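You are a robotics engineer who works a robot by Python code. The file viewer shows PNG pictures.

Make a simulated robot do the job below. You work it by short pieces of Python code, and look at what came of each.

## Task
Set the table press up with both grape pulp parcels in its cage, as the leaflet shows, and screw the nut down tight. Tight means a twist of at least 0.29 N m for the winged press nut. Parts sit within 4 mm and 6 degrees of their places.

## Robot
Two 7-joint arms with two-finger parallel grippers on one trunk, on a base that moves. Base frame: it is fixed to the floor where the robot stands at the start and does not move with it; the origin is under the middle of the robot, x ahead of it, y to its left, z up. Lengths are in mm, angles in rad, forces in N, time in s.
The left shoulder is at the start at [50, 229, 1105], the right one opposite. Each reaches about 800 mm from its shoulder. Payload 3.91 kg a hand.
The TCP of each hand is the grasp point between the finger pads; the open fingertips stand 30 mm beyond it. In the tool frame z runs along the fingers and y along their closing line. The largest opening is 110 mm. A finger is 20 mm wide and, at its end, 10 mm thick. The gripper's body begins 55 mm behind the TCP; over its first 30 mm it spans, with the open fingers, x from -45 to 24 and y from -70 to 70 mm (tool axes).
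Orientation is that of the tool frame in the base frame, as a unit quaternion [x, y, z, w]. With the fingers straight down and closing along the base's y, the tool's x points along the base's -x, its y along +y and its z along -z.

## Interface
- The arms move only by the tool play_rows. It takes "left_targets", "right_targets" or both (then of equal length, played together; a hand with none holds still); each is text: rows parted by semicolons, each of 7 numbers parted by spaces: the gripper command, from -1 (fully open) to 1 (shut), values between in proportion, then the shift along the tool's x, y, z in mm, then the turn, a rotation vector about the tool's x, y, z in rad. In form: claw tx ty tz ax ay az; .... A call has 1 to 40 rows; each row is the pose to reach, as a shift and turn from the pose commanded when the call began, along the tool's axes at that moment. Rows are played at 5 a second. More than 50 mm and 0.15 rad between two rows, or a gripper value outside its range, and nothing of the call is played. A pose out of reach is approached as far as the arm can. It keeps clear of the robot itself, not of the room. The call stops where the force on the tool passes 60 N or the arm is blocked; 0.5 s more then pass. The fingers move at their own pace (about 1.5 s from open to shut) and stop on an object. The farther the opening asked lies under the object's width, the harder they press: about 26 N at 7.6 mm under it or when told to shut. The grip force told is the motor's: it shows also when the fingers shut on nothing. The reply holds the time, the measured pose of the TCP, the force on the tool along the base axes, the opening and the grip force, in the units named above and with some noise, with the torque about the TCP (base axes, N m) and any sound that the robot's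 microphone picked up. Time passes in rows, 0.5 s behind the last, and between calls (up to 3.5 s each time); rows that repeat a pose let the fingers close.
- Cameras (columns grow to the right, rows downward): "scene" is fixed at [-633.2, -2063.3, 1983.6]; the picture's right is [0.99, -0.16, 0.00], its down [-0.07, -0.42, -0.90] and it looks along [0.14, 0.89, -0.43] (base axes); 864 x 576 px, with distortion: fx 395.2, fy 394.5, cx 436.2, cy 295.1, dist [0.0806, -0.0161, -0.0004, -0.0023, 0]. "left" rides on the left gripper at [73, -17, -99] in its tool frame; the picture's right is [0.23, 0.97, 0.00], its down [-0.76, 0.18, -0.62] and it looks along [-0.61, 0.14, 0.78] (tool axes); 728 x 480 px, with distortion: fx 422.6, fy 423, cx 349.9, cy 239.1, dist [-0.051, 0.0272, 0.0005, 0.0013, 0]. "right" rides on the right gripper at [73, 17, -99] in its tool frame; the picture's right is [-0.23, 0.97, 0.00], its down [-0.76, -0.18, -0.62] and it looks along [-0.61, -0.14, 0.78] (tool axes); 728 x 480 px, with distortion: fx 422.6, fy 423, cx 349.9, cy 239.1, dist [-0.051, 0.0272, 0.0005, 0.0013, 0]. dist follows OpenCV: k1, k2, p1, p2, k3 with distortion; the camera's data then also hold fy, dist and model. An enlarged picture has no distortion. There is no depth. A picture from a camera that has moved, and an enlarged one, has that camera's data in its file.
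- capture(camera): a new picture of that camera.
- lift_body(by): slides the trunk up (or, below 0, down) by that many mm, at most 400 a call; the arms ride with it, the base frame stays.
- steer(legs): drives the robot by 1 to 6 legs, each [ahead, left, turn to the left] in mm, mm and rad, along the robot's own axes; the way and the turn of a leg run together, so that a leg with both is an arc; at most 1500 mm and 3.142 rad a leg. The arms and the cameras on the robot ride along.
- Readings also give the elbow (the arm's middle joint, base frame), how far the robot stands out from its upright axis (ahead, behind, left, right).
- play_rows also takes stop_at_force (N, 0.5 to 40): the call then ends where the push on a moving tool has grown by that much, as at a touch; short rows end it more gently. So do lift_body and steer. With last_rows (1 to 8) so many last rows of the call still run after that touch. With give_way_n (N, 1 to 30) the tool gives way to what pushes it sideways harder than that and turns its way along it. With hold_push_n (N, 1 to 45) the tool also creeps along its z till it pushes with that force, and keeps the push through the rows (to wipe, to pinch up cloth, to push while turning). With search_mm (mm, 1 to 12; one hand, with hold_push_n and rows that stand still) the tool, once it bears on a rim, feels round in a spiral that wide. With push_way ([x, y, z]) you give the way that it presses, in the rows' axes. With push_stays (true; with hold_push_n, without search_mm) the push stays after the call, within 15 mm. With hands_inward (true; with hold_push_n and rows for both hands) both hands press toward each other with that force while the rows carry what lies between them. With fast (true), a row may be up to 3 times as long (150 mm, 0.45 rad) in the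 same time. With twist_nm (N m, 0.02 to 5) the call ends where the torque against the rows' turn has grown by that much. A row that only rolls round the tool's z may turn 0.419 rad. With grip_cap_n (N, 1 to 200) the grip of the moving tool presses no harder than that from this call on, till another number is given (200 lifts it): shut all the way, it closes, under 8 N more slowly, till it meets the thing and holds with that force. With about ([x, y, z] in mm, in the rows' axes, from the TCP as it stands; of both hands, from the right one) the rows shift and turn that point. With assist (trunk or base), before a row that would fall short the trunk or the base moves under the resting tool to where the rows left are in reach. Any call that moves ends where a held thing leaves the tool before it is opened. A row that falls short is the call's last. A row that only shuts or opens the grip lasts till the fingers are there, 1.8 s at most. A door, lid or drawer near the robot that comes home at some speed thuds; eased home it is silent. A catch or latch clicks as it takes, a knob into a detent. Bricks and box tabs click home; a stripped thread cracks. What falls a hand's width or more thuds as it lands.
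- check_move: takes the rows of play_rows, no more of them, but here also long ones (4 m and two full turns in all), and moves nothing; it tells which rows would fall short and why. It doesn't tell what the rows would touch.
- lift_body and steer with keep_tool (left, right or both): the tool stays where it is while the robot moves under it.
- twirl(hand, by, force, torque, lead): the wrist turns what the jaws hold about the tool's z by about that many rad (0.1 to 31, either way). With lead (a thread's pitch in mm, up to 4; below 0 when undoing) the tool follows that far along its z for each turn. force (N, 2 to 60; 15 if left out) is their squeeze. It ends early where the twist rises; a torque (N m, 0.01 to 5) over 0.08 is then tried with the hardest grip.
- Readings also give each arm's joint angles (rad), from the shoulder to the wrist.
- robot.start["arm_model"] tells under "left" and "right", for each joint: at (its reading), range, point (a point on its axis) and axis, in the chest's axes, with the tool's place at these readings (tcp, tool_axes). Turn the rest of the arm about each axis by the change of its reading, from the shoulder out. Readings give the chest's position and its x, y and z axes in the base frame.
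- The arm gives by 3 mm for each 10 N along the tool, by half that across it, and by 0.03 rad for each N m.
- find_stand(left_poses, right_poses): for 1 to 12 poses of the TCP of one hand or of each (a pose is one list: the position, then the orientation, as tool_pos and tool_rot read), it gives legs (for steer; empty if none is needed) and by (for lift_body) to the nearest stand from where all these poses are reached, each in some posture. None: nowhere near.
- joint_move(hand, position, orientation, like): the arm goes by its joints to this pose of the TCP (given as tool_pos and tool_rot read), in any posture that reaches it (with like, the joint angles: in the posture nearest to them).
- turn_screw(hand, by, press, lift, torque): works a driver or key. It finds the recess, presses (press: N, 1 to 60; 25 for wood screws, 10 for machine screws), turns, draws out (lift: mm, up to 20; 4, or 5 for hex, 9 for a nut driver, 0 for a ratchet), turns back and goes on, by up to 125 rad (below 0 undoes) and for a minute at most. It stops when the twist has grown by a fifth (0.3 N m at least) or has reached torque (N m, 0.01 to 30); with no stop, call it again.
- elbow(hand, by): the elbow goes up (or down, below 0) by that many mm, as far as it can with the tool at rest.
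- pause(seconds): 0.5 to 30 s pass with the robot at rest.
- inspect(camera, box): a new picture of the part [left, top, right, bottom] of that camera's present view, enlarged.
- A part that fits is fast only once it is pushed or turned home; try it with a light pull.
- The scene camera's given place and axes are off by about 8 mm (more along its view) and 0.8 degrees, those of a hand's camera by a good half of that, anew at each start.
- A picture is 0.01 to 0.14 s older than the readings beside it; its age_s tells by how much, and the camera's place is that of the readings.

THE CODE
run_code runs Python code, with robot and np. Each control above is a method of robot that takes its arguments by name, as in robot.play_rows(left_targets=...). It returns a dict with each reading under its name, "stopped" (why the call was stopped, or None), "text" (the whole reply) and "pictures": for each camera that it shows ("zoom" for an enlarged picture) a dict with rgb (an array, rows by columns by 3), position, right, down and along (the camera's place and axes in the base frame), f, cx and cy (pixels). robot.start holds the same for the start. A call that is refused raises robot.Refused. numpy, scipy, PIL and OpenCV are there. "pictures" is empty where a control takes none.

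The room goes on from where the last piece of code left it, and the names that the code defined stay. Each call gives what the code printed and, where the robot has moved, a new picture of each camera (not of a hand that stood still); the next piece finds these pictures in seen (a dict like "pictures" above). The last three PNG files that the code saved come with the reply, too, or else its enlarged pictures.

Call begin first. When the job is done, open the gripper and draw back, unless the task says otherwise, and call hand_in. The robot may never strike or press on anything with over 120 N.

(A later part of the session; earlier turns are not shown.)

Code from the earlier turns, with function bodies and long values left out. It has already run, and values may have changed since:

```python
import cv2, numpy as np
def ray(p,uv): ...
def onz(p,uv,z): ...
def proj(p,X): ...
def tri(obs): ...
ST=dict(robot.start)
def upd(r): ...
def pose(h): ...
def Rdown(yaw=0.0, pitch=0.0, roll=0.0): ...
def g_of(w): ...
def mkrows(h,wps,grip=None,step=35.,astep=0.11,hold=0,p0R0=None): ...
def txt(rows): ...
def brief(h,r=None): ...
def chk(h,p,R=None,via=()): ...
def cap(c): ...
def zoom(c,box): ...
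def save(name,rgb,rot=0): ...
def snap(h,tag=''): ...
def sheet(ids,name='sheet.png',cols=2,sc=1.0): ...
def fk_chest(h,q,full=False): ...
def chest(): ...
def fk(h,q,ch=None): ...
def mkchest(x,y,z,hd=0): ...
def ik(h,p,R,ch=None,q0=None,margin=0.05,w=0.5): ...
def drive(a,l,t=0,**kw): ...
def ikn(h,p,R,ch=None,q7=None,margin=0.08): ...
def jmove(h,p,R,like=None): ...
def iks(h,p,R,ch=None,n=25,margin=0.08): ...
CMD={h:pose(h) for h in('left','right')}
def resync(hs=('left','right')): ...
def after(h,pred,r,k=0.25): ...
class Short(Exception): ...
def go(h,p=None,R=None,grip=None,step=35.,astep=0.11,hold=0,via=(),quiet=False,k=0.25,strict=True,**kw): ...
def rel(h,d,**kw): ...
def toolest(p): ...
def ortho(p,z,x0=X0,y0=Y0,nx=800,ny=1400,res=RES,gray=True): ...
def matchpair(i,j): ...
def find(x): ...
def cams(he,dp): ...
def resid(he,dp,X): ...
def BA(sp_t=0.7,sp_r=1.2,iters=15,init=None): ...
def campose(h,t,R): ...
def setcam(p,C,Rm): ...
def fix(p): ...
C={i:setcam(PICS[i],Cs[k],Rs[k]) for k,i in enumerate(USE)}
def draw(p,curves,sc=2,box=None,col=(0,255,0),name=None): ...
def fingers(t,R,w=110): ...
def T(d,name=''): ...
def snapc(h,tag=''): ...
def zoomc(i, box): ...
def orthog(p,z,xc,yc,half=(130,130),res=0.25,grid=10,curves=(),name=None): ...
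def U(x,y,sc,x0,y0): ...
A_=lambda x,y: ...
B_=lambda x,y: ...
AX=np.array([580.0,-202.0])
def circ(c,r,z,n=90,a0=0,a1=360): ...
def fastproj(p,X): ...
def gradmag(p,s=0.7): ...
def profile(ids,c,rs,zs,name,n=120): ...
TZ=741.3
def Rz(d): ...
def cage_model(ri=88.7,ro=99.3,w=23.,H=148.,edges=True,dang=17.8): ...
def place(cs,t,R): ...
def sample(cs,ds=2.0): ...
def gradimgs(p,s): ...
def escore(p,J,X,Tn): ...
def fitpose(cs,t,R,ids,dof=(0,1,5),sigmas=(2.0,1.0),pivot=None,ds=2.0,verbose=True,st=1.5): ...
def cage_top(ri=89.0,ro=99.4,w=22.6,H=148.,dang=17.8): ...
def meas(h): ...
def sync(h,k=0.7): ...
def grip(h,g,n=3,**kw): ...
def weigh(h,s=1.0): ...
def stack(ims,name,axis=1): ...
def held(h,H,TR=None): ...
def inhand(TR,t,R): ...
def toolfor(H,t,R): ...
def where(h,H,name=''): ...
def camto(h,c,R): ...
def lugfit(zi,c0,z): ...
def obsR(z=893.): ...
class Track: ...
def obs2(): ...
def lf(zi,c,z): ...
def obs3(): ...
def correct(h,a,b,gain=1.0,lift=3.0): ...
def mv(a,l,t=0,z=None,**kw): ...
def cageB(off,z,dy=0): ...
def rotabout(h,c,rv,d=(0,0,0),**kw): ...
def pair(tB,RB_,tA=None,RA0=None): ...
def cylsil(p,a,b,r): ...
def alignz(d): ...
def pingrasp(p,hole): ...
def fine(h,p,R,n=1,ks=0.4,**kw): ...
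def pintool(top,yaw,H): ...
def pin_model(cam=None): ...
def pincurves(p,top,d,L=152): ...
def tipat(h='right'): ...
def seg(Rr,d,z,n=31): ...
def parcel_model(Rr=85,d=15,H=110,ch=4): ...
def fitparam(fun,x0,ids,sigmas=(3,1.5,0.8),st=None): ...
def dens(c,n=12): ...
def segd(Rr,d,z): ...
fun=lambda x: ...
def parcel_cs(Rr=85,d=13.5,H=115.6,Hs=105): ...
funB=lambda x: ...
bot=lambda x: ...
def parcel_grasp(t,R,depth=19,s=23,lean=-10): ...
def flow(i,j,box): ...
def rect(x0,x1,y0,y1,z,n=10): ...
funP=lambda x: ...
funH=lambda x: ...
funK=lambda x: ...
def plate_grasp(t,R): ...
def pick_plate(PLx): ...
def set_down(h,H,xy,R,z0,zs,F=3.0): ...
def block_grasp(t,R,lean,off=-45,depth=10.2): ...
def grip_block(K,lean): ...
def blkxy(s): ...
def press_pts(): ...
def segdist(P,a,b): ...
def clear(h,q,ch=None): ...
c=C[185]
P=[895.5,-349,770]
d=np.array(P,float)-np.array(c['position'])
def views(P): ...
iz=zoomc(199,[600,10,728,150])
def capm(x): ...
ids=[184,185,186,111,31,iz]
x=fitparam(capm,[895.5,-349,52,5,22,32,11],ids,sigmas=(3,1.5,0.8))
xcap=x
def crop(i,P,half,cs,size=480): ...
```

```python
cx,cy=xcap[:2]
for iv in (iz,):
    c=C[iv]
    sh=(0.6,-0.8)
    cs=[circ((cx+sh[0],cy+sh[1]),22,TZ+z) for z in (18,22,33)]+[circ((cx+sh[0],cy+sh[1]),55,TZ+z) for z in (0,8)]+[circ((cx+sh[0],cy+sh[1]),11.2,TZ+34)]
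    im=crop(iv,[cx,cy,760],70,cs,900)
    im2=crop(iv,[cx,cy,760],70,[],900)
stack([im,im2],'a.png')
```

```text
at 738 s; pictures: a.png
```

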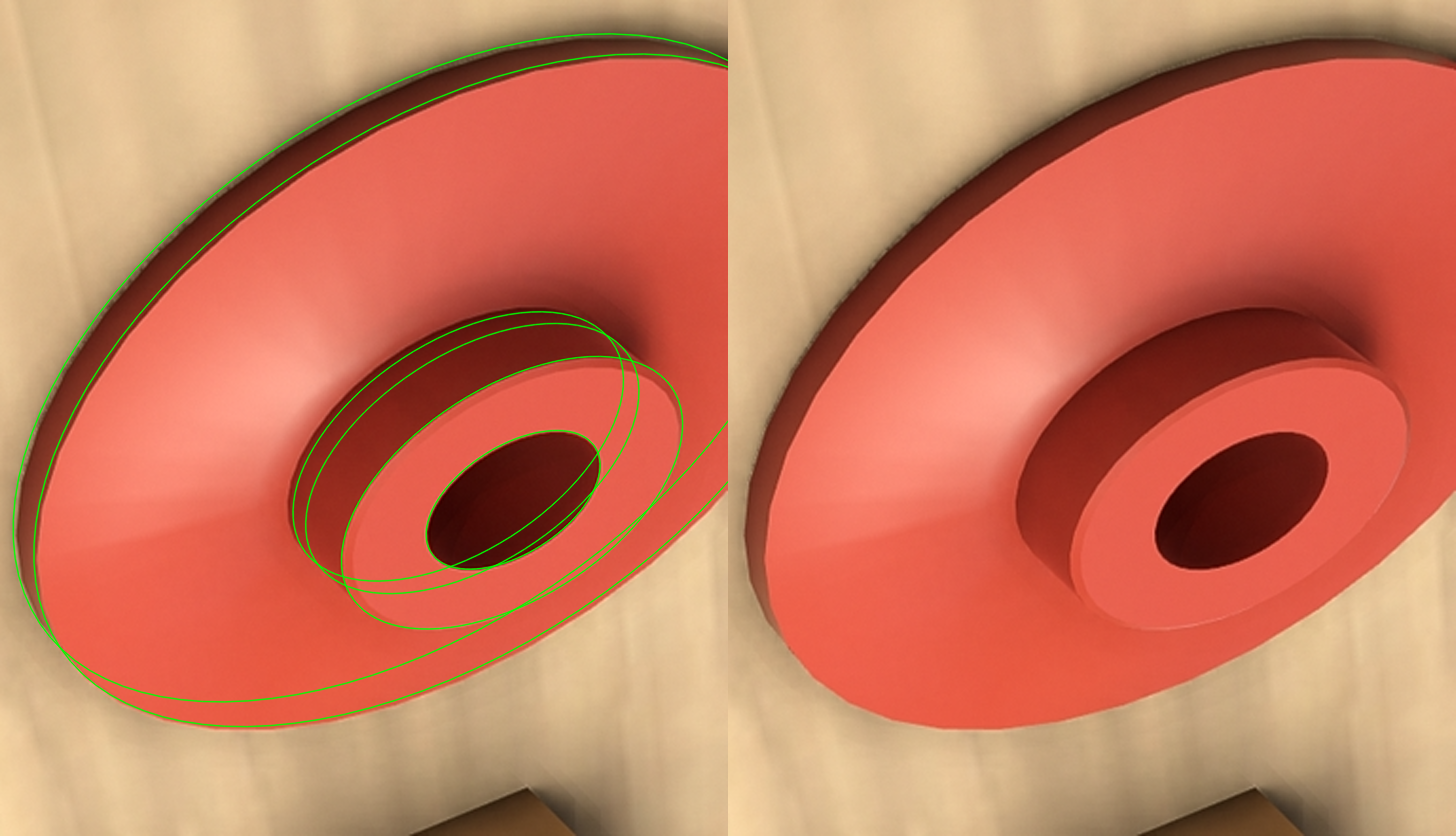

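```python
CAP=[circ((0,0),55,8),circ((0,0),21.3,33.6),circ((0,0),11.2,33.6)]
def cap_grasp(t,lean,yaw=180,low=18.5,dx=None):
    R=Rdown(yaw,-lean)
    a=np.radians(lean)
    zc=30*np.cos(a)+10*np.sin(a)
    if dx is None: dx=23*np.sin(a)
    f=Rz(yaw-180).apply([1,0,0])
    return np.array([t[0],t[1],t[2]+low+zc])-dx*f, R
tcap=np.array([xcap[0],xcap[1],TZ])
for lean in (25,30,35):
  gp,gR=cap_grasp(tcap,lean); print(lean,gp,gR.apply([0,0,1]))
  for by,tz in [(-172,1170),(-172,1130),(-120,1170),(-120,1130),(-220,1130)]:
    ch=mkchest(190,by,tz); out=[]
    for dz in (0,120,300):
        q=ikn('right',gp+[-50*(dz>200),0,dz],gR,ch)
        q=q[0] if isinstance(q,tuple) else q
        out.append(None if q is None else (round(q[3],2),clear('right',q,ch)))
    print('  ',by,tz,out)
```

```text
25 [ 885.   -348.59  791.22] [ 0.42 -0.   -0.91]
   -172 1170 [(np.float64(0.45), (92, 120)), (np.float64(0.84), (182, 163)), (np.float64(1.2), (295, 253))]
   -172 1130 [(np.float64(0.65), (97, 120)), (np.float64(0.88), (174, 163)), (np.float64(1.15), (289, 253))]
   -120 1170 [(np.float64(0.49), (86, 120)), (np.float64(0.86), (175, 163)), (np.float64(1.22), (289, 253))]
   -120 1130 [(np.float64(0.68), (89, 120)), (np.float64(0.9), (167, 163)), (np.float64(1.16), (287, 253))]
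   -220 1130 [(np.float64(0.56), (100, 120)), (np.float64(0.82), (179, 163)), (np.float64(1.1), (293, 253))]
30 [ 883.22 -348.59  790.78] [ 0.5  -0.   -0.87]
   -172 1170 [(np.float64(0.65), (95, 105)), (np.float64(0.97), (172, 154)), (np.float64(1.31), (285, 245))]
   -172 1130 [(np.float64(0.8), (97, 105)), (np.float64(1.01), (170, 154)), (np.float64(1.26), (282, 245))]
   -120 1170 [(np.float64(0.68), (89, 105)), (np.float64(0.99), (170, 154)), (np.float64(1.33), (282, 245))]
   -120 1130 [(np.float64(0.82), (89, 105)), (np.float64(1.03), (164, 154)), (np.float64(1.28), (277, 245))]
   -220 1130 [(np.float64(0.73), (100, 105)), (np.float64(0.96), (172, 154)), (np.float64(1.22), (284, 245))]
35 [ 881.53 -348.59  790.11] [ 0.57 -0.   -0.82]
   -172 1170 [(np.float64(0.77), (88, 91)), (np.float64(1.07), (158, 143)), (np.float64(1.41), (272, 236))]
   -172 1130 [(np.float64(0.91), (89, 91)), (np.float64(1.11), (157, 143)), (np.float64(1.36), (271, 236))]
   -120 1170 [(np.float64(0.8), (83, 91)), (np.float64(1.09), (157, 143)), (np.float64(1.42), (271, 236))]
   -120 1130 [(np.float64(0.93), (85, 91)), (np.float64(1.13), (156, 143)), (np.float64(1.38), (268, 236))]
   -220 1130 [(np.float64(0.85), (92, 91)), (np.float64(1.07), (158, 143)), (np.float64(1.32), (272, 236))]
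at 738 s; pictures: none, as the robot has not moved
```

```python
LEAN=28
gp,gR=cap_grasp(tcap,LEAN)
go('left',np.array([630,50,1150.]),Rdown(220,0))
go('right',np.array([770,-420,1130.]),gR,grip=g_of(66))
mv(0,100,0,z=1140)
print(ST['robot x, y, heading'],ST['chest position'])
go('right',gp+[-10,0,160],gR)
i1=snapc('right')
go('right',gp+[0,0,70],gR,step=15)
i2=snapc('right')
print(clear('right',np.array(ST['right_joint angles'])))
tc,Rc=fitpose(CAP,tcap,Rz(0),[i1,i2],dof=(0,1),sigmas=(2,1,0.7))
stack([draw(C[i],place(CAP,tc,Rc),1) for i in (i1,i2)],'a.png')
```

```text
left pos [ 630.9   53.1 1152.4] z [0.005, -0.002, -1.0] yaw -140.0 F [-0.3, -0.4, 0.0] T [0.01, 0.02, -0.04] w 109.7 gf 0.1 stop: None
    left joints allow a turn about the tool's z of: [4.363, -1.571]
right pos [ 774.6 -423.2 1129.8] z [0.466, -0.003, -0.885] yaw 179.8 F [-1.0, 0.3, -0.1] T [0.0, -0.02, 0.03] w 66.3 gf 0.0 stop: None
    right joints allow a turn about the tool's z of: [2.094, -4.014]
dt 1.60 [187.7, -170.1, -0.005] [189.7, -170.2, 1218.0] [621.0, 295.0, 559.0, 449.0] None
trunk [189.3, -170.1, 1138.1] None
left pos [ 630.2  156.7 1075. ] z [0.004, 0.001, -1.0] yaw -139.9 F [0.1, 0.5, -0.7] T [0.0, 0.05, 0.0] w 109.7 gf 0.1 stop: None
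right pos [ 773.5 -319.1 1052.4] z [0.468, -0.005, -0.884] yaw 179.7 F [0.4, 0.2, -0.1] T [0.0, -0.04, 0.01] w 66.3 gf 0.1 stop: None
[187.7, -169.7, -0.005] [189.3, -170.1, 1138.1]
right pos [ 874.3 -351.1  949.5] z [0.464, -0.002, -0.886] yaw 179.9 F [0.2, -0.7, 0.4] T [-0.01, -0.01, 0.01] w 66.3 gf 0.1 stop: None
    right joints allow a turn about the tool's z of: [2.443, -3.665]
right pos [ 884.6 -348.1  859.7] z [0.466, -0.006, -0.885] yaw 179.8 F [-1.0, -0.4, -0.4] T [0.0, 0.02, 0.0] w 66.3 gf 0.1 stop: None
    right joints allow a turn about the tool's z of: [2.443, -3.665]
(129, 138)
fit t [ 894.8 -348.9  741.3] rpy [0. 0. 0.] score 0.490
at 748 s; pictures: scene, right, left, a.png
```

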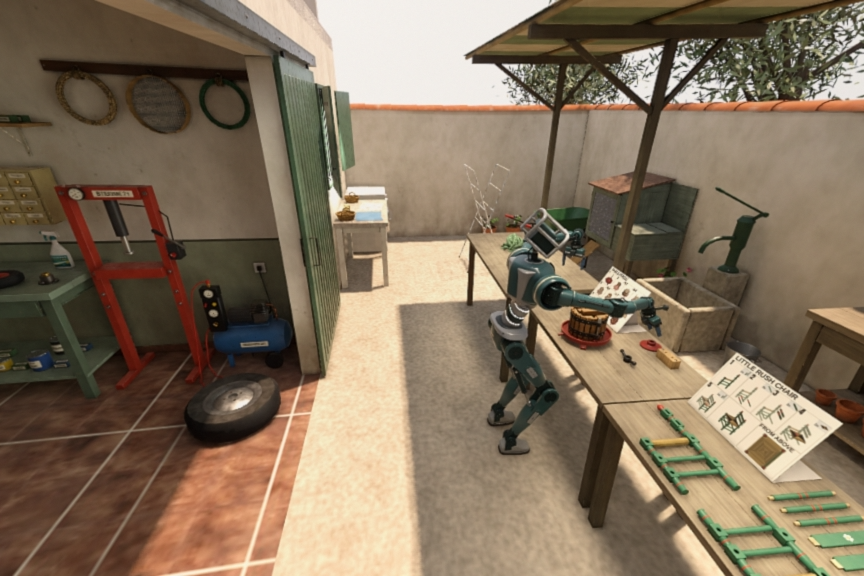

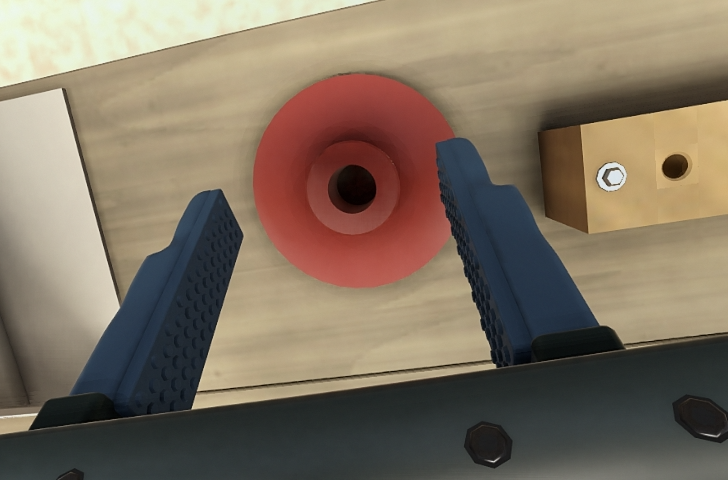

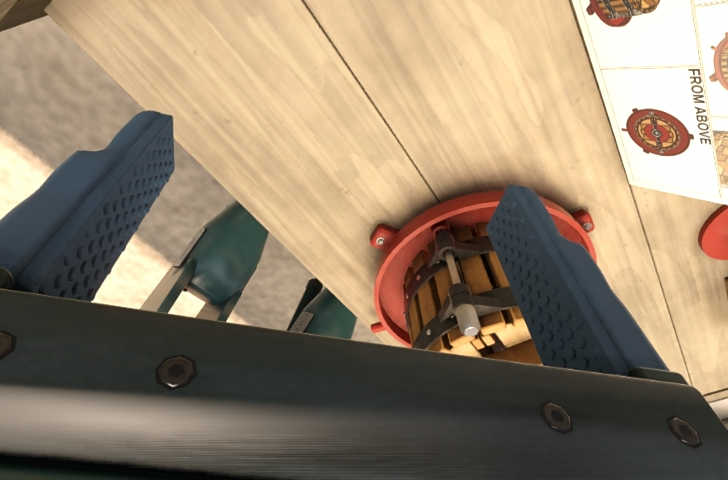

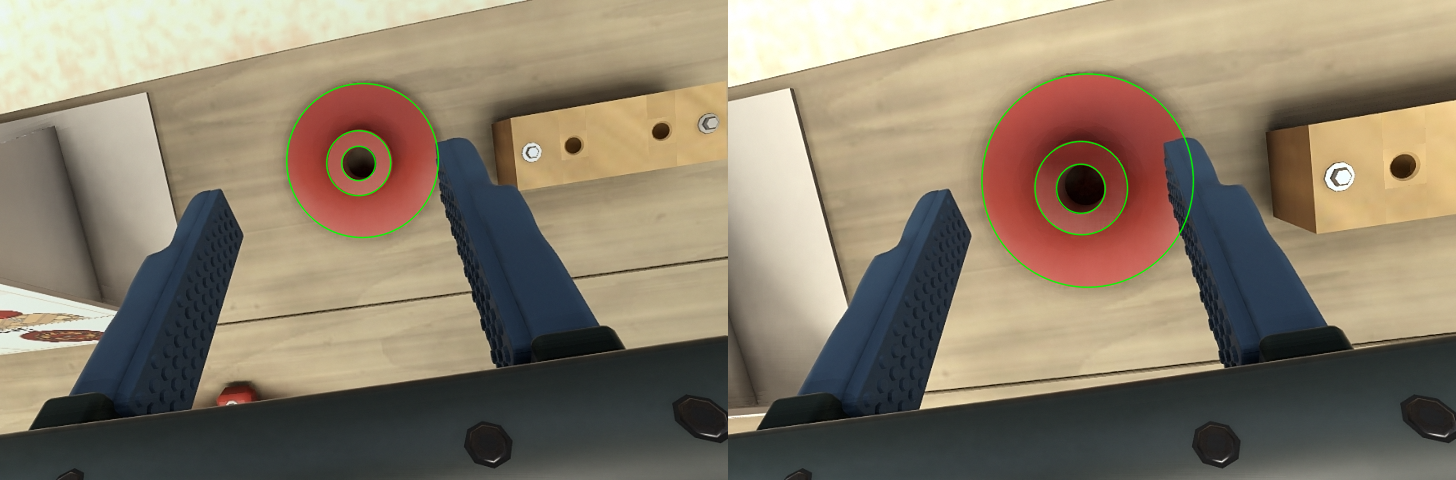

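```python
gp,gR=cap_grasp(tc,LEAN)
go('right',gp+[0,0,30],gR,grip=g_of(54),step=12)
fine('right',gp+[0,0,16],gR,step=4,stop_at_force=3)
fine('right',gp,gR,step=2.5,stop_at_force=3)
i3=snapc('right')
print(ST['stopped']); weigh('right')
tc2,_=fitpose(CAP,tc,Rz(0),[i3],dof=(0,1),sigmas=(2,1,0.7))
stack([draw(C[i3],place(CAP,tc,Rc),2,(120,0,560,360))],'a.png')
```

```text
right pos [ 884.3 -347.5  820. ] z [0.466, -0.001, -0.885] yaw -179.7 F [-0.9, -0.4, 1.1] T [-0.01, -0.02, 0.04] w 54.6 gf 0.0 stop: None
    right joints allow a turn about the tool's z of: [2.443, -3.665]
right at [ 885.4 -349.6  806.7] err [ 1.4 -0.7 -0.3] rot err deg [ 0.15 -0.21 -0.1 ] F [-0.3, -0.1, 0.7] w 54.6 None
right at [ 883.  -349.   791.5] err [-1.  -0.1  0.5] rot err deg [ 0.15 -0.17 -0.1 ] F [-0.8, 0.2, 0.9] w 54.6 None
None
right mean F [-0.22, -0.36, 0.12] T [0.0, -0.02, 0.0]
fit t [ 894.8 -349.   741.3] rpy [0. 0. 0.] score 0.409
at 753 s; pictures: scene, right, a.png
```

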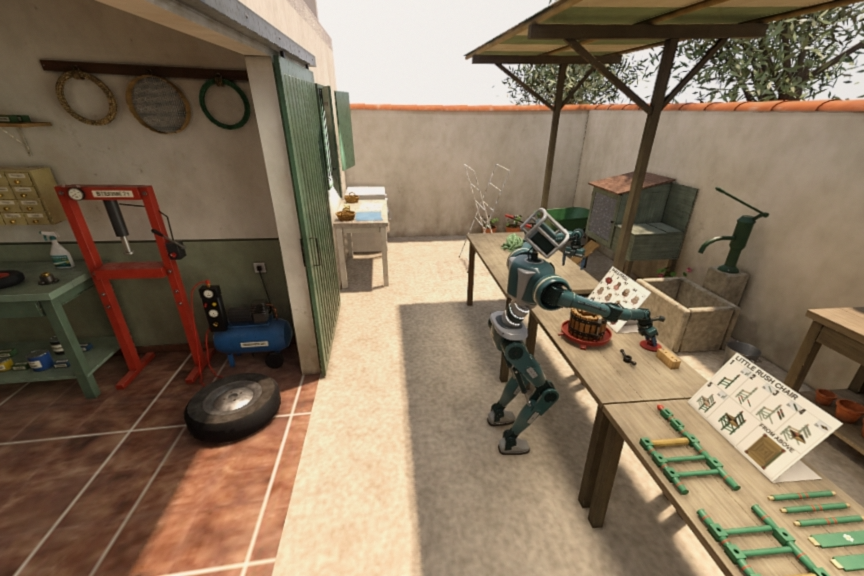

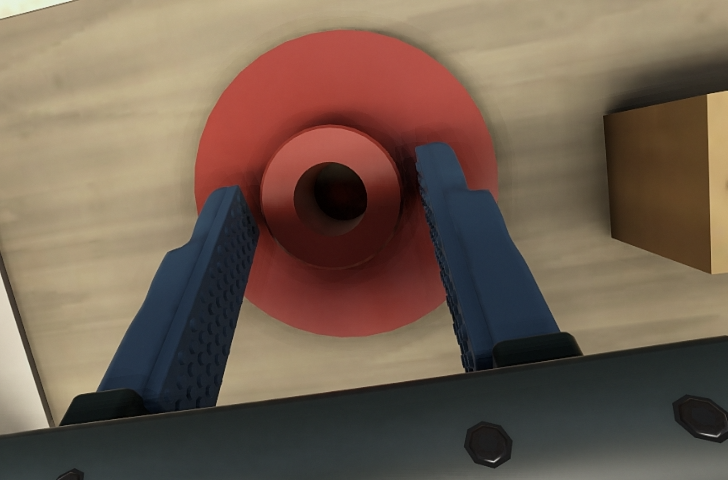

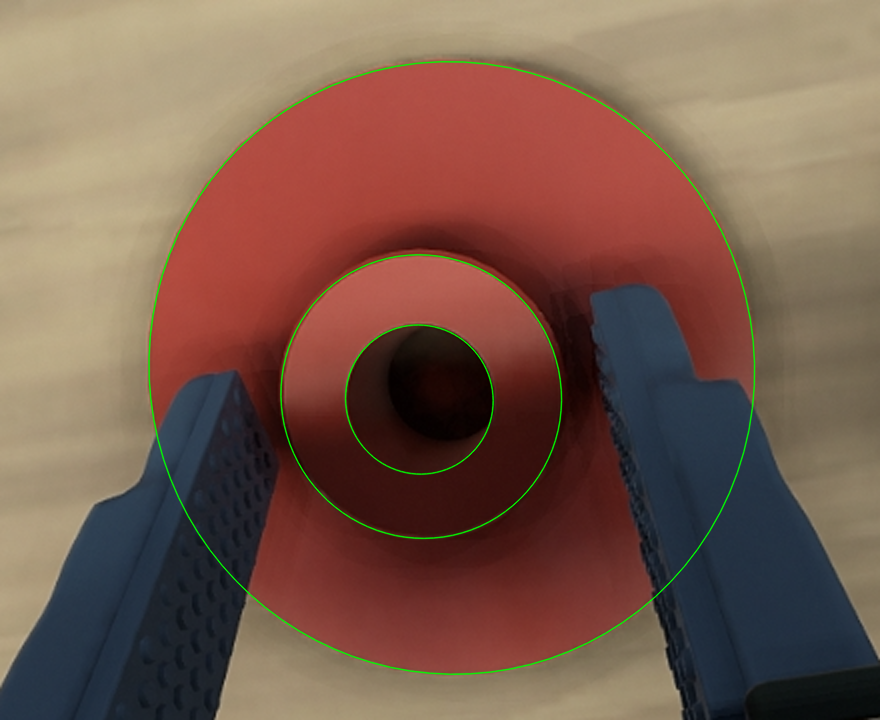

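```python
grip('right',g_of(47),3)
grip('right',1.0,3)
i4=snapc('right')
tc3,Rc3=fitpose(CAP,tc2,Rz(0),[i4],dof=(0,1),sigmas=(2,1,0.7))
HC=inhand(C[i4]['T'],tc3,Rc3)
rel('right',[0,0,25],step=5,hold=2)
weigh('right')
i5=snapc('right')
stack([draw(C[i],place(CAP,*held('right',HC,C[i]['T'])),2,(150,0,530,360)) for i in (i4,i5)],'a.png')
where('right',HC,'cap')
```

```text
right pos [ 883.  -349.5  792.6] z [0.471, 0.001, -0.882] yaw 179.9 F [0.0, -0.5, 0.3] T [-0.01, 0.0, 0.0] w 47.5 gf 0.0 stop: None
    right joints allow a turn about the tool's z of: [2.443, -3.665]
right pos [ 883.  -349.6  792.6] z [0.471, -0.001, -0.882] yaw 179.8 F [1.0, 0.0, 0.8] T [0.06, 0.01, 0.07] w 42.9 gf 25.7 stop: None
    right joints allow a turn about the tool's z of: [2.443, -3.665]
fit t [ 894.9 -349.   741.3] rpy [0. 0. 0.] score 0.422
right pos [ 883.8 -349.8  817.1] z [0.468, 0.001, -0.884] yaw 179.8 F [-0.9, -0.6, -8.0] T [-0.01, 0.11, 0.0] w 42.9 gf 26.0 stop: None
    right joints allow a turn about the tool's z of: [2.443, -3.665]
right mean F [0.08, 0.04, -8.96] T [0.01, 0.09, 0.0]
cap part at [ 896.  -349.5  767.3] rpy [-0.01  0.28 -0.  ]
at 758 s; pictures: scene, right, a.png
```

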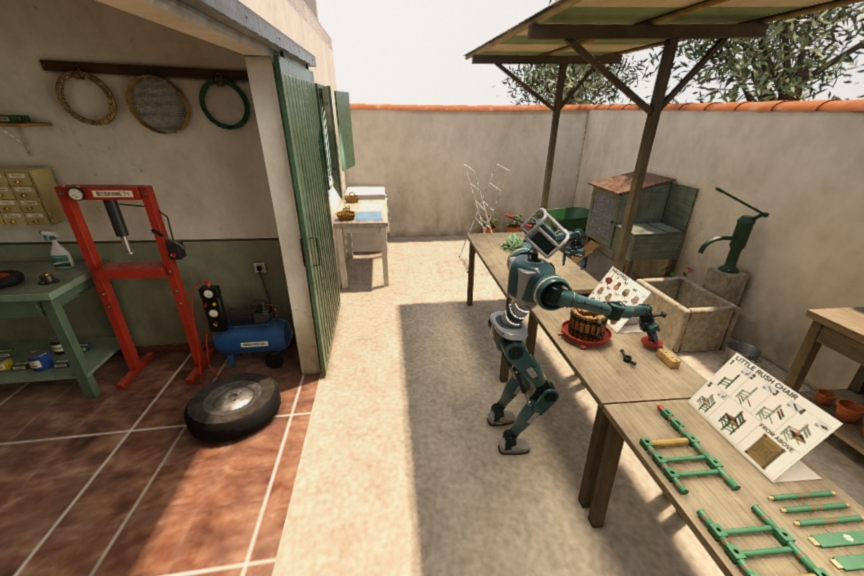

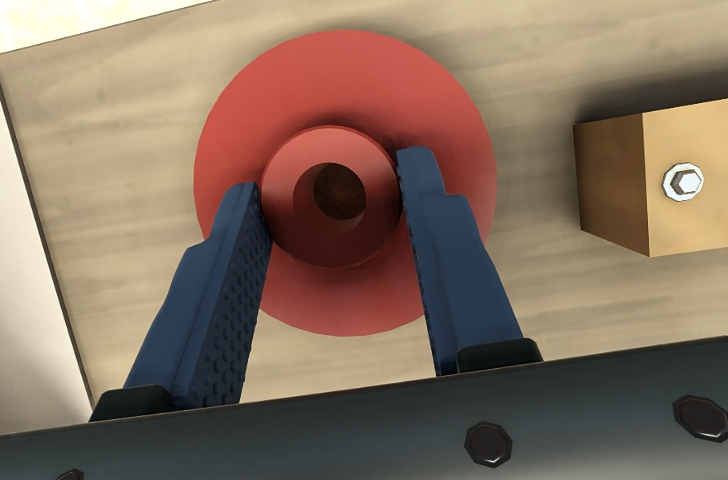

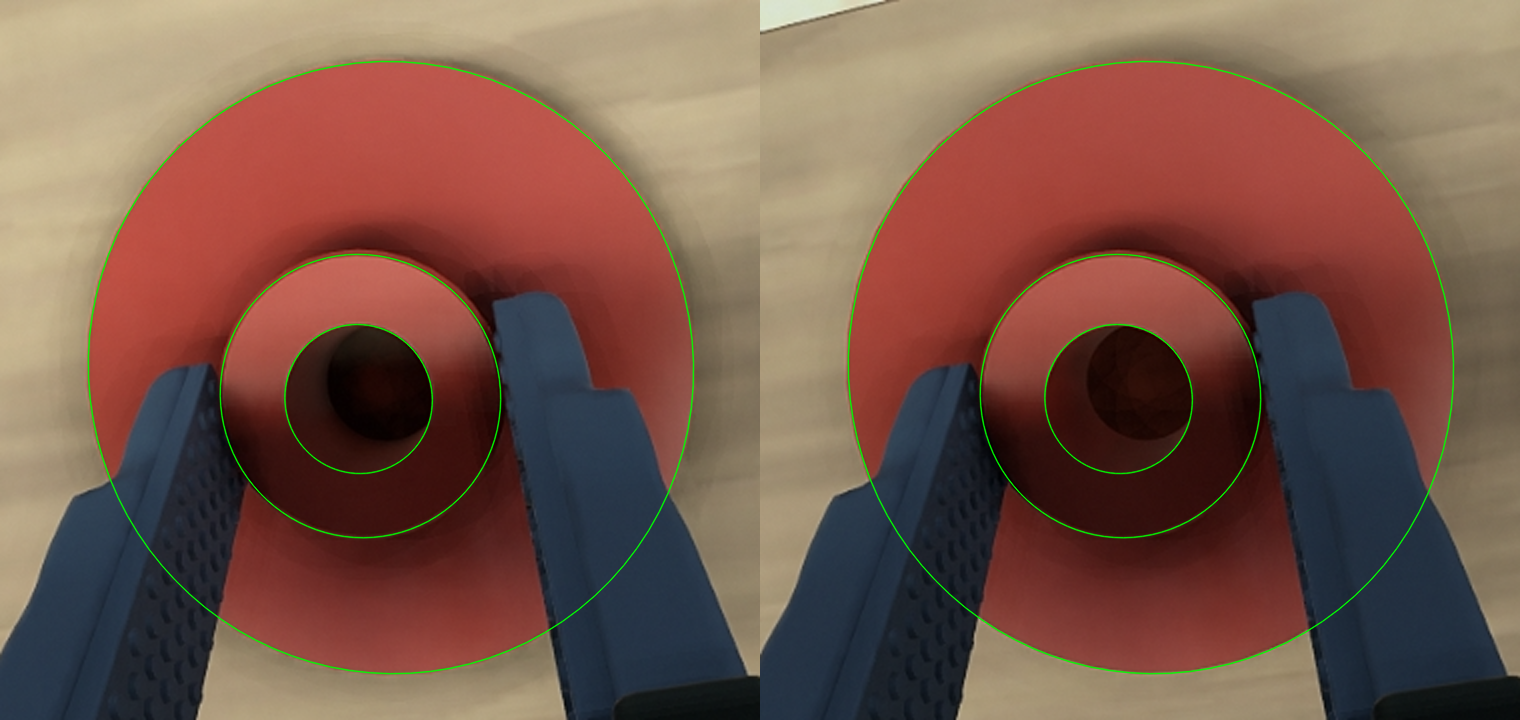

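```python
weigh('right',5.0)
i6=snapc('right')
import cv2
def capfit(i,H,dof=(0,1,2,3,4)):
    t,R=held('right',H,C[i]['T'])
    t2,R2=fitpose(CAP,t,R,[i],dof=dof,sigmas=(1.5,0.7),verbose=False)
    return t2-t,(R2*R.inv()).as_rotvec(degrees=True)
for i in (i4,i5,i6): print(i,capfit(i,HC,(0,1,2)))
a=C[i5]['rgb'].astype(int); b=C[i6]['rgb'].astype(int)
save('a.png',np.clip(np.abs(a-b)*4,0,255).astype(np.uint8))
```

```text
right mean F [-0.11, 0.01, -8.89] T [0.0, 0.1, -0.01]
204 (array([-0.06, -0.09,  0.37]), array([0., 0., 0.]))
205 (array([0.06, 0.01, 0.27]), array([0., 0., 0.]))
206 (array([0.06, 0.01, 0.27]), array([0., 0., 0.]))
at 763 s; pictures: scene, a.png
```

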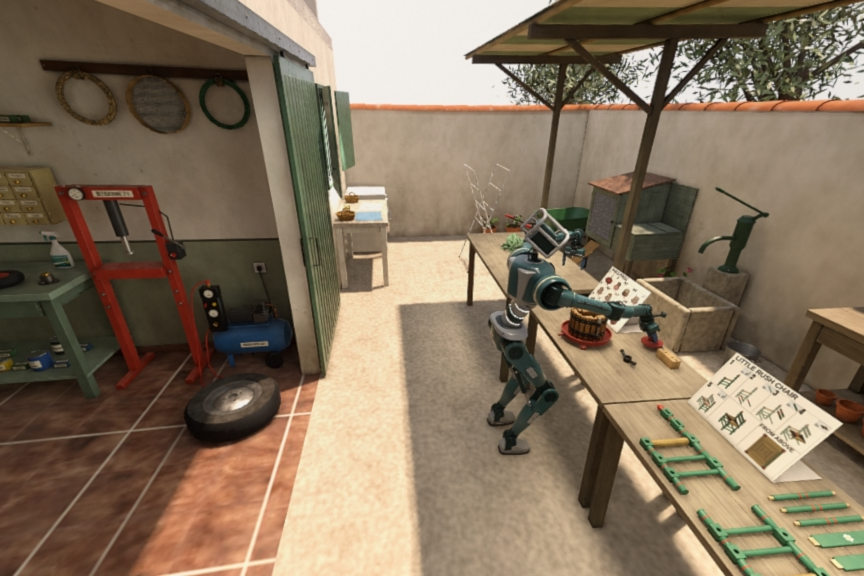

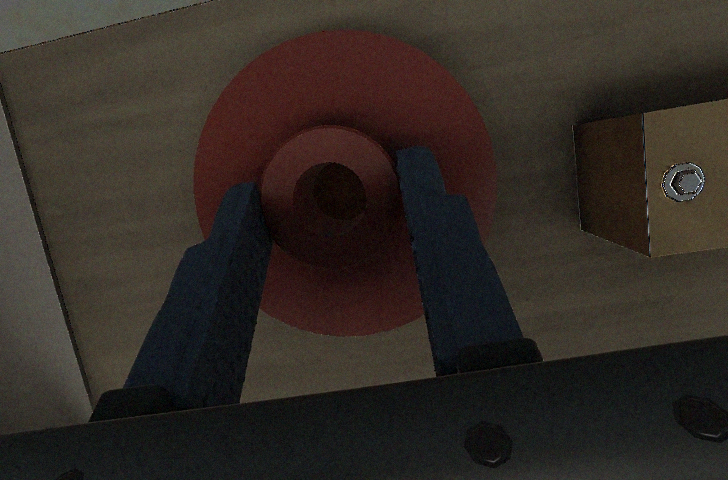

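```python
go('right',np.array([870,-350,900.]),gR,step=10)
go('right',np.array([790,-350,1080.]),gR,step=14)
i7=snapc('right'); print(capfit(i7,HC,(0,1,2)))
for z in (1025,1003,942):
    tp,tR=toolfor(HC,np.r_[AX,z],Rz(0))
    q=ikn('right',tp,tR); q=q[0] if isinstance(q,tuple) else q
    print(z,tp,None if q is None else np.round(q,2))
tp,tR=toolfor(HC,np.r_[AX,1030],Rz(0))
chk('right',tp,tR)
```

```text
right pos [ 868.3 -350.7  899.8] z [0.47, 0.001, -0.883] yaw 179.8 F [-0.3, 0.0, -8.9] T [0.0, 0.11, 0.02] w 42.9 gf 26.4 stop: None
    right joints allow a turn about the tool's z of: [2.443, -3.665]
right pos [ 788.  -350.6 1081.7] z [0.47, -0.001, -0.883] yaw 179.8 F [-0.3, 0.2, -8.9] T [0.0, 0.08, 0.0] w 42.9 gf 25.5 stop: None
    right joints allow a turn about the tool's z of: [2.094, -3.84]
(array([-0.03, -0.  ,  0.33]), array([0., 0., 0.]))
1025 [ 568.08 -202.13 1075.27] [ 2.06  0.4  -1.65  2.15 -1.61  1.5   1.75]
1003 [ 568.08 -202.13 1053.27] [ 2.02  0.39 -1.69  2.17 -1.68  1.48  1.79]
942 [ 568.08 -202.13  992.27] [ 1.9   0.36 -1.79  2.21 -1.86  1.44  1.88]
every row is in reach
at 769 s; pictures: scene, right
```

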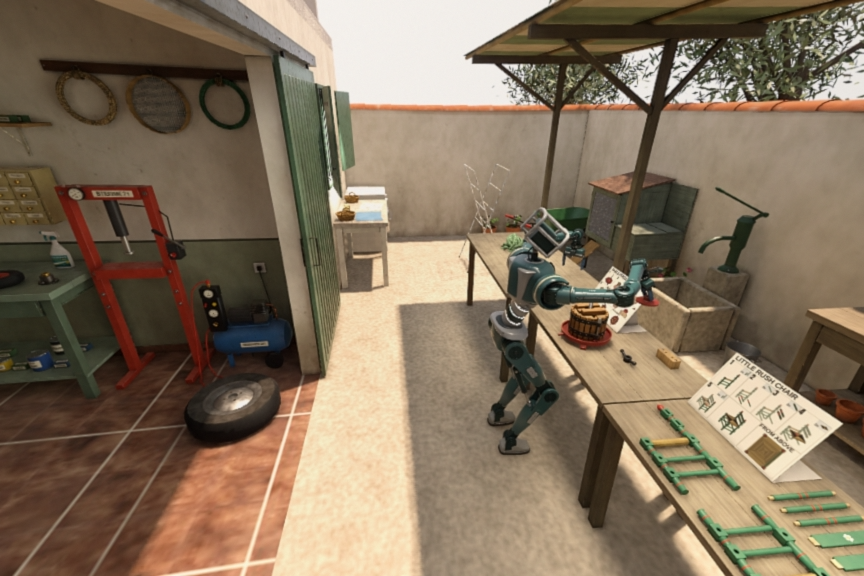

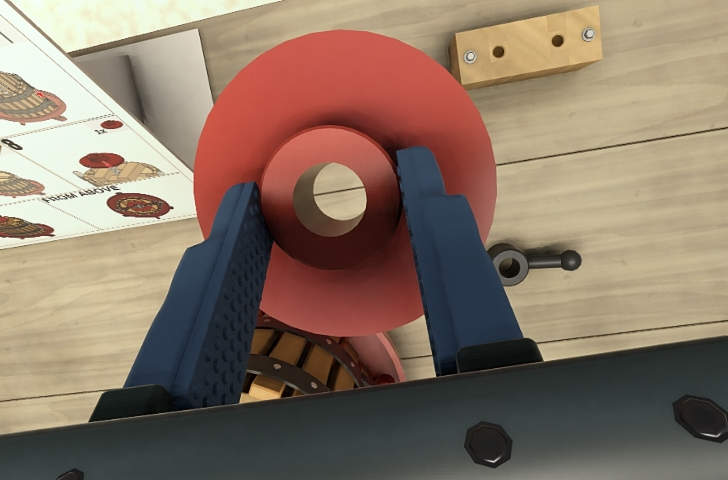

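```python
go('right',tp,tR,step=14)
tp,tR=toolfor(HC,np.r_[AX,1012],Rz(0))
fine('right',tp,tR,step=4,stop_at_force=4)
where('right',HC,'cap')
i8=snapc('right'); print(capfit(i8,HC,(0,1,2)))
iz=zoomc(i8,[270,150,400,240])
t_,R_=held('right',HC,C[i8]['T'])
cs=place(CAP+[circ((0,0),11.2,0)],t_,R_)+[circ(AX,7,1003.3),circ(AX,10,996)]
stack([draw(C[iz],cs,1),draw(C[iz],[],1)],'a.png')
```

```text
right pos [ 566.2 -203.  1080.6] z [0.471, 0.001, -0.882] yaw 179.8 F [0.4, 0.6, -8.9] T [-0.02, 0.12, 0.0] w 42.9 gf 25.6 stop: None
    right joints allow a turn about the tool's z of: [1.222, -4.712]
right at [ 568.9 -202.5 1064. ] err [ 0.8 -0.4  1.7] rot err deg [-0.03 -0.07  0.01] F [-0.2, -0.8, -8.9] w 42.9 None
cap part at [ 580.9 -202.4 1013.7] rpy [-0.03 -0.07  0.01]
(array([-0.01,  0.01,  0.28]), array([0., 0., 0.]))
at 775 s; pictures: scene, right, a.png
```

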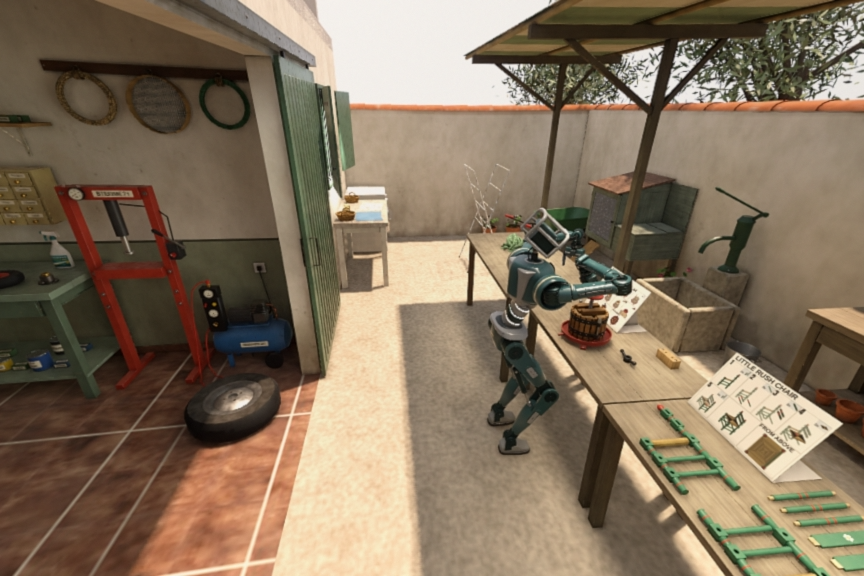

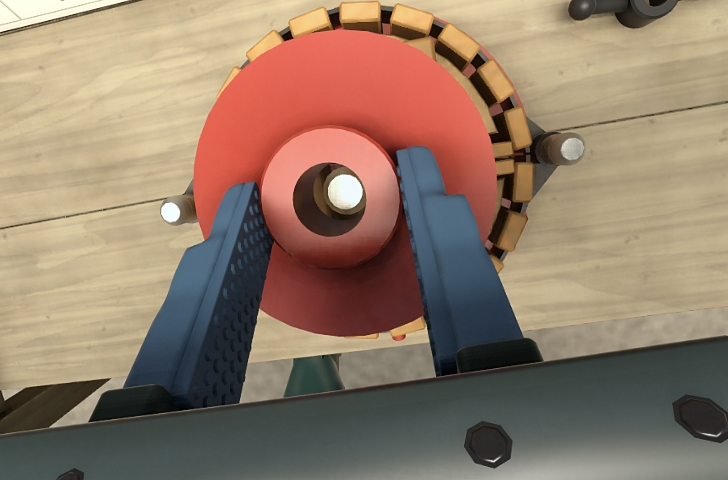

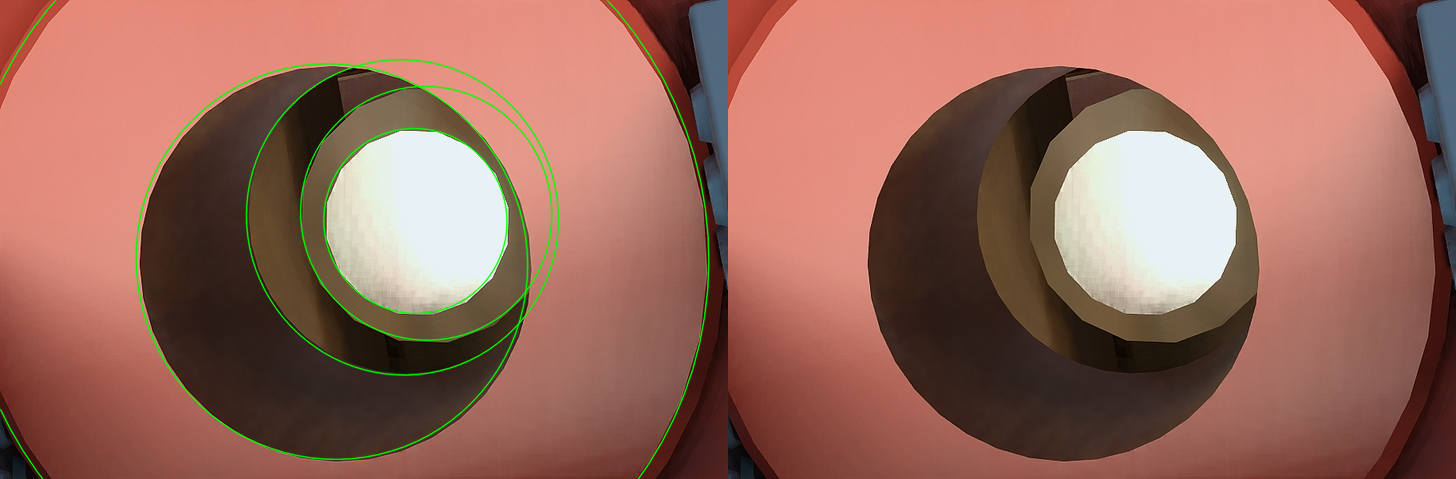

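```python
for z in (1000,990,975,960,948):
    tp,tR=toolfor(HC,np.r_[AX,z],Rz(0))
    fine('right',tp,tR,step=2.5,stop_at_force=4)
    where('right',HC,'cap')
    if ST['stopped']: break
weigh('right')
i9=snapc('right'); print(capfit(i9,HC,(0,1,2)))
```

```text
right at [ 568.5 -202.8 1050.4] err [ 0.4 -0.6  0.2] rot err deg [-0.03 -0.08 -0.05] F [0.0, -0.7, -9.5] w 42.9 None
cap part at [ 580.5 -202.7 1000.2] rpy [-0.03 -0.08 -0.05]
right at [ 568.5 -202.  1038.9] err [ 0.4  0.2 -1.4] rot err deg [-0.04 -0.03 -0.02] F [0.3, 0.2, -8.2] w 42.9 None
cap part at [ 580.4 -201.9  988.6] rpy [-0.04 -0.03 -0.02]
right at [ 567.5 -202.8 1025.4] err [-0.6 -0.7  0.1] rot err deg [-0.04 -0.13 -0.03] F [0.9, 0.1, -8.5] w 42.9 None
cap part at [ 579.5 -202.7  975.2] rpy [-0.04 -0.13 -0.03]
right at [ 568.9 -201.3 1014. ] err [0.8 0.8 3.8] rot err deg [-0.06 -0.07 -0.05] F [-0.7, 0.0, -9.3] w 42.9 stopped in row 7 (right hand): the force on the tool changed by as much as was asked; the commanded pose now lies on the row's line, as far along as the tool got
cap part at [ 580.9 -201.2  963.8] rpy [-0.06 -0.07 -0.05]
right mean F [0.21, -0.06, -8.93] T [-0.01, 0.11, 0.01]
(array([-0.14,  0.02,  0.1 ]), array([-0.,  0.,  0.]))
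at 783 s; pictures: scene, right
```

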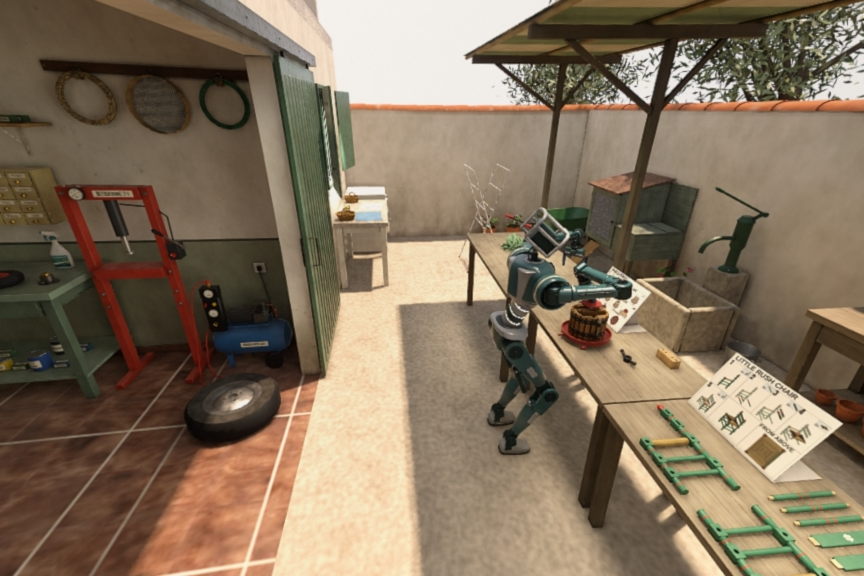

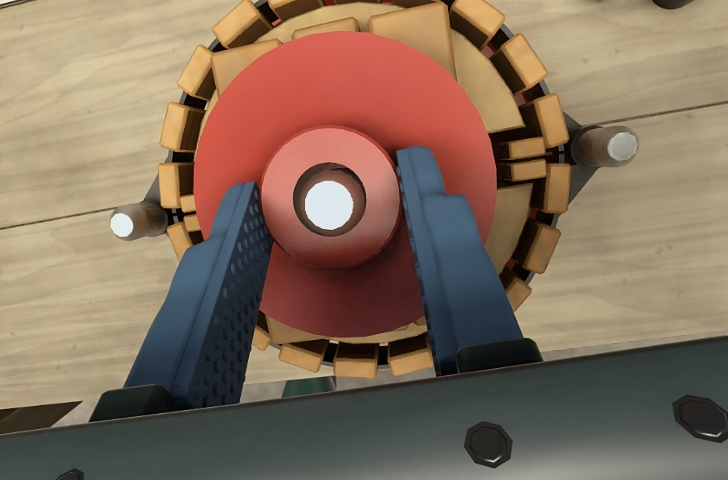

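```python
for z in (958,948):
    tp,tR=toolfor(HC,np.r_[AX,z],Rz(0))
    fine('right',tp,tR,step=2.0,stop_at_force=6)
    where('right',HC,'cap')
    if ST['stopped']: break
if not ST['stopped']:
    rel('right',[0,0,-12],step=1.0,k=0.0,stop_at_force=9)
    where('right',HC,'cap')
weigh('right')
i9=snapc('right'); print(capfit(i9,HC,(0,1,2)))
```

```text
right at [ 567.3 -202.1 1008.7] err [-0.8  0.   0.5] rot err deg [-0.07 -0.07  0.  ] F [0.4, 0.2, -10.1] w 42.9 None
cap part at [ 579.2 -202.   958.5] rpy [-0.07 -0.07  0.  ]
right at [ 567.9 -200.7  998.1] err [-0.2  1.5 -0.2] rot err deg [-0.03 -0.08 -0.04] F [-0.3, 0.2, -9.6] w 42.9 None
cap part at [ 579.9 -200.6  947.8] rpy [-0.03 -0.08 -0.04]
right pos [ 566.  -203.2  994.8] z [0.475, -0.002, -0.88] yaw 179.9 F [-0.3, -0.1, -5.3] T [-0.05, 0.06, 0.07] w 42.9 gf 25.4 stop: stopped in row 9 (right hand): the force on the tool changed by as much as was asked; the commanded pose now lies on the row's line, as far along as the tool got
    right joints allow a turn about the tool's z of: [1.396, -4.887] | stopped in row 9 (right hand): the force on the tool changed by as much as was asked; the commanded pose now lies on the row's line, as far along as the tool got
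cap part at [ 578.6 -202.9  944.5] rpy [-0.17 -0.17  0.1 ]
right mean F [-0.57, -0.93, -6.19] T [-0.09, 0.09, -0.02]
(array([-0.15,  0.05,  0.28]), array([0., 0., 0.]))
at 789 s; pictures: scene, right
```

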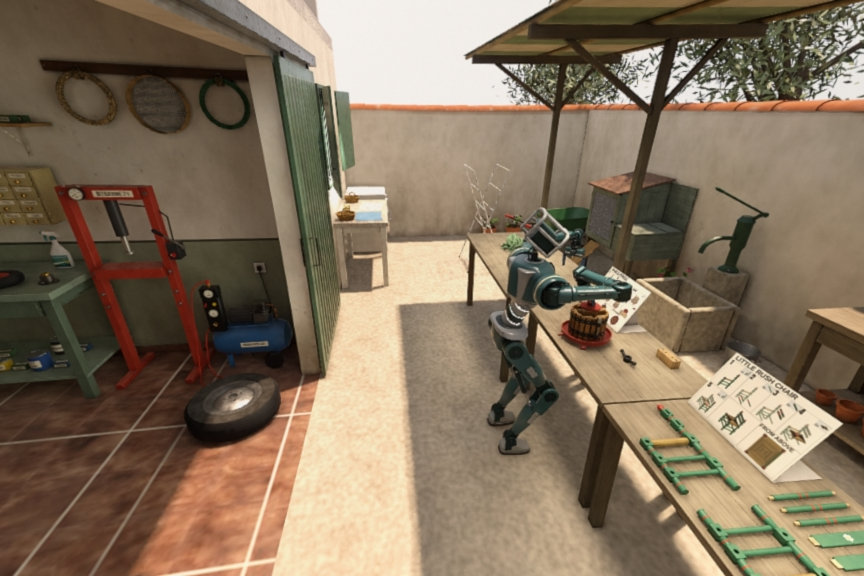

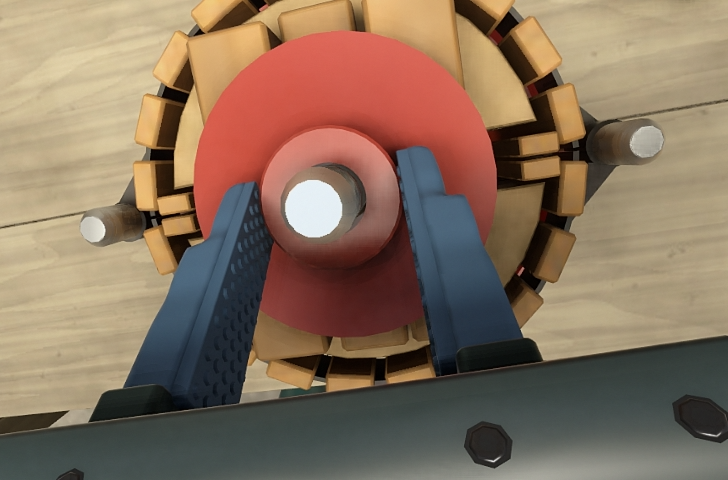

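```python
for k_ in range(4):
    rel('right',[0,0,-1.0],step=0.5,k=0.0,hold=2,quiet=True)
    where('right',HC,'cap'); weigh('right',0.6)
    if ST['right_mean force'][2]>-1.5: break
```

```text
cap part at [ 580.  -201.3  944.7] rpy [-0.1  -0.15  0.04]
right mean F [-0.9, 0.06, -3.63] T [-0.07, 0.12, -0.04]
cap part at [ 580.2 -202.8  944.4] rpy [-0.19 -0.25  0.08]
right mean F [-0.09, -0.19, -0.06] T [-0.06, 0.04, 0.03]
at 792 s; pictures: scene
```

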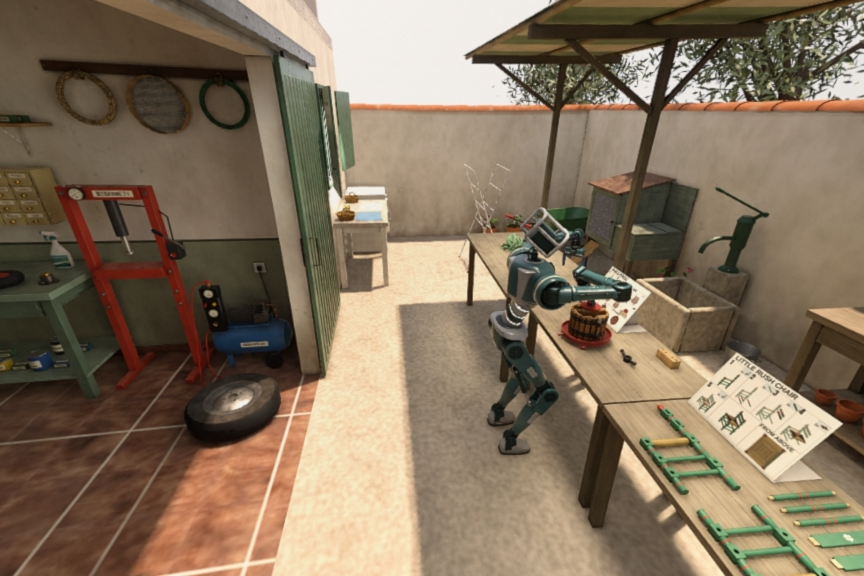

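```python
grip('right',g_of(60),4)
rel('right',[-6,0,40],step=8)
i10=snapc('right')
go('right',np.array([640,-380,1090.]),Rdown(180,-10),via=[(np.array([562,-203,1085.]),CMD['right'][1])] if False else (),step=20) if False else None
rel('right',[0,0,50],step=15)
i11=snapc('right')
tcp_,Rcp_=fitpose(CAP,np.r_[AX,944.],Rz(0),[i10,i11],dof=(0,1,2),sigmas=(2,1,0.7))
stack([draw(C[i],place(CAP,tcp_,Rcp_),1) for i in (i10,i11)],'a.png')
```

```text
right pos [ 565.7 -202.4  993.5] z [0.471, 0.0, -0.882] yaw -180.0 F [0.4, 0.6, 0.1] T [-0.03, -0.04, 0.0] w 59.7 gf 0.1 stop: None
    right joints allow a turn about the tool's z of: [1.396, -4.887]
right pos [ 560.8 -202.3 1031.7] z [0.471, 0.0, -0.882] yaw -180.0 F [0.6, 0.4, -0.2] T [-0.01, 0.0, 0.0] w 59.7 gf 0.1 stop: None
    right joints allow a turn about the tool's z of: [1.222, -4.887]
right pos [ 560.2 -202.5 1084.4] z [0.47, -0.0, -0.883] yaw 179.9 F [-0.2, 0.2, -0.1] T [-0.04, 0.02, -0.01] w 59.7 gf 0.1 stop: None
    right joints allow a turn about the tool's z of: [1.222, -4.712]
fit t [ 578.1 -201.8  944.6] rpy [0. 0. 0.] score 0.414
at 797 s; pictures: scene, right, a.png
```

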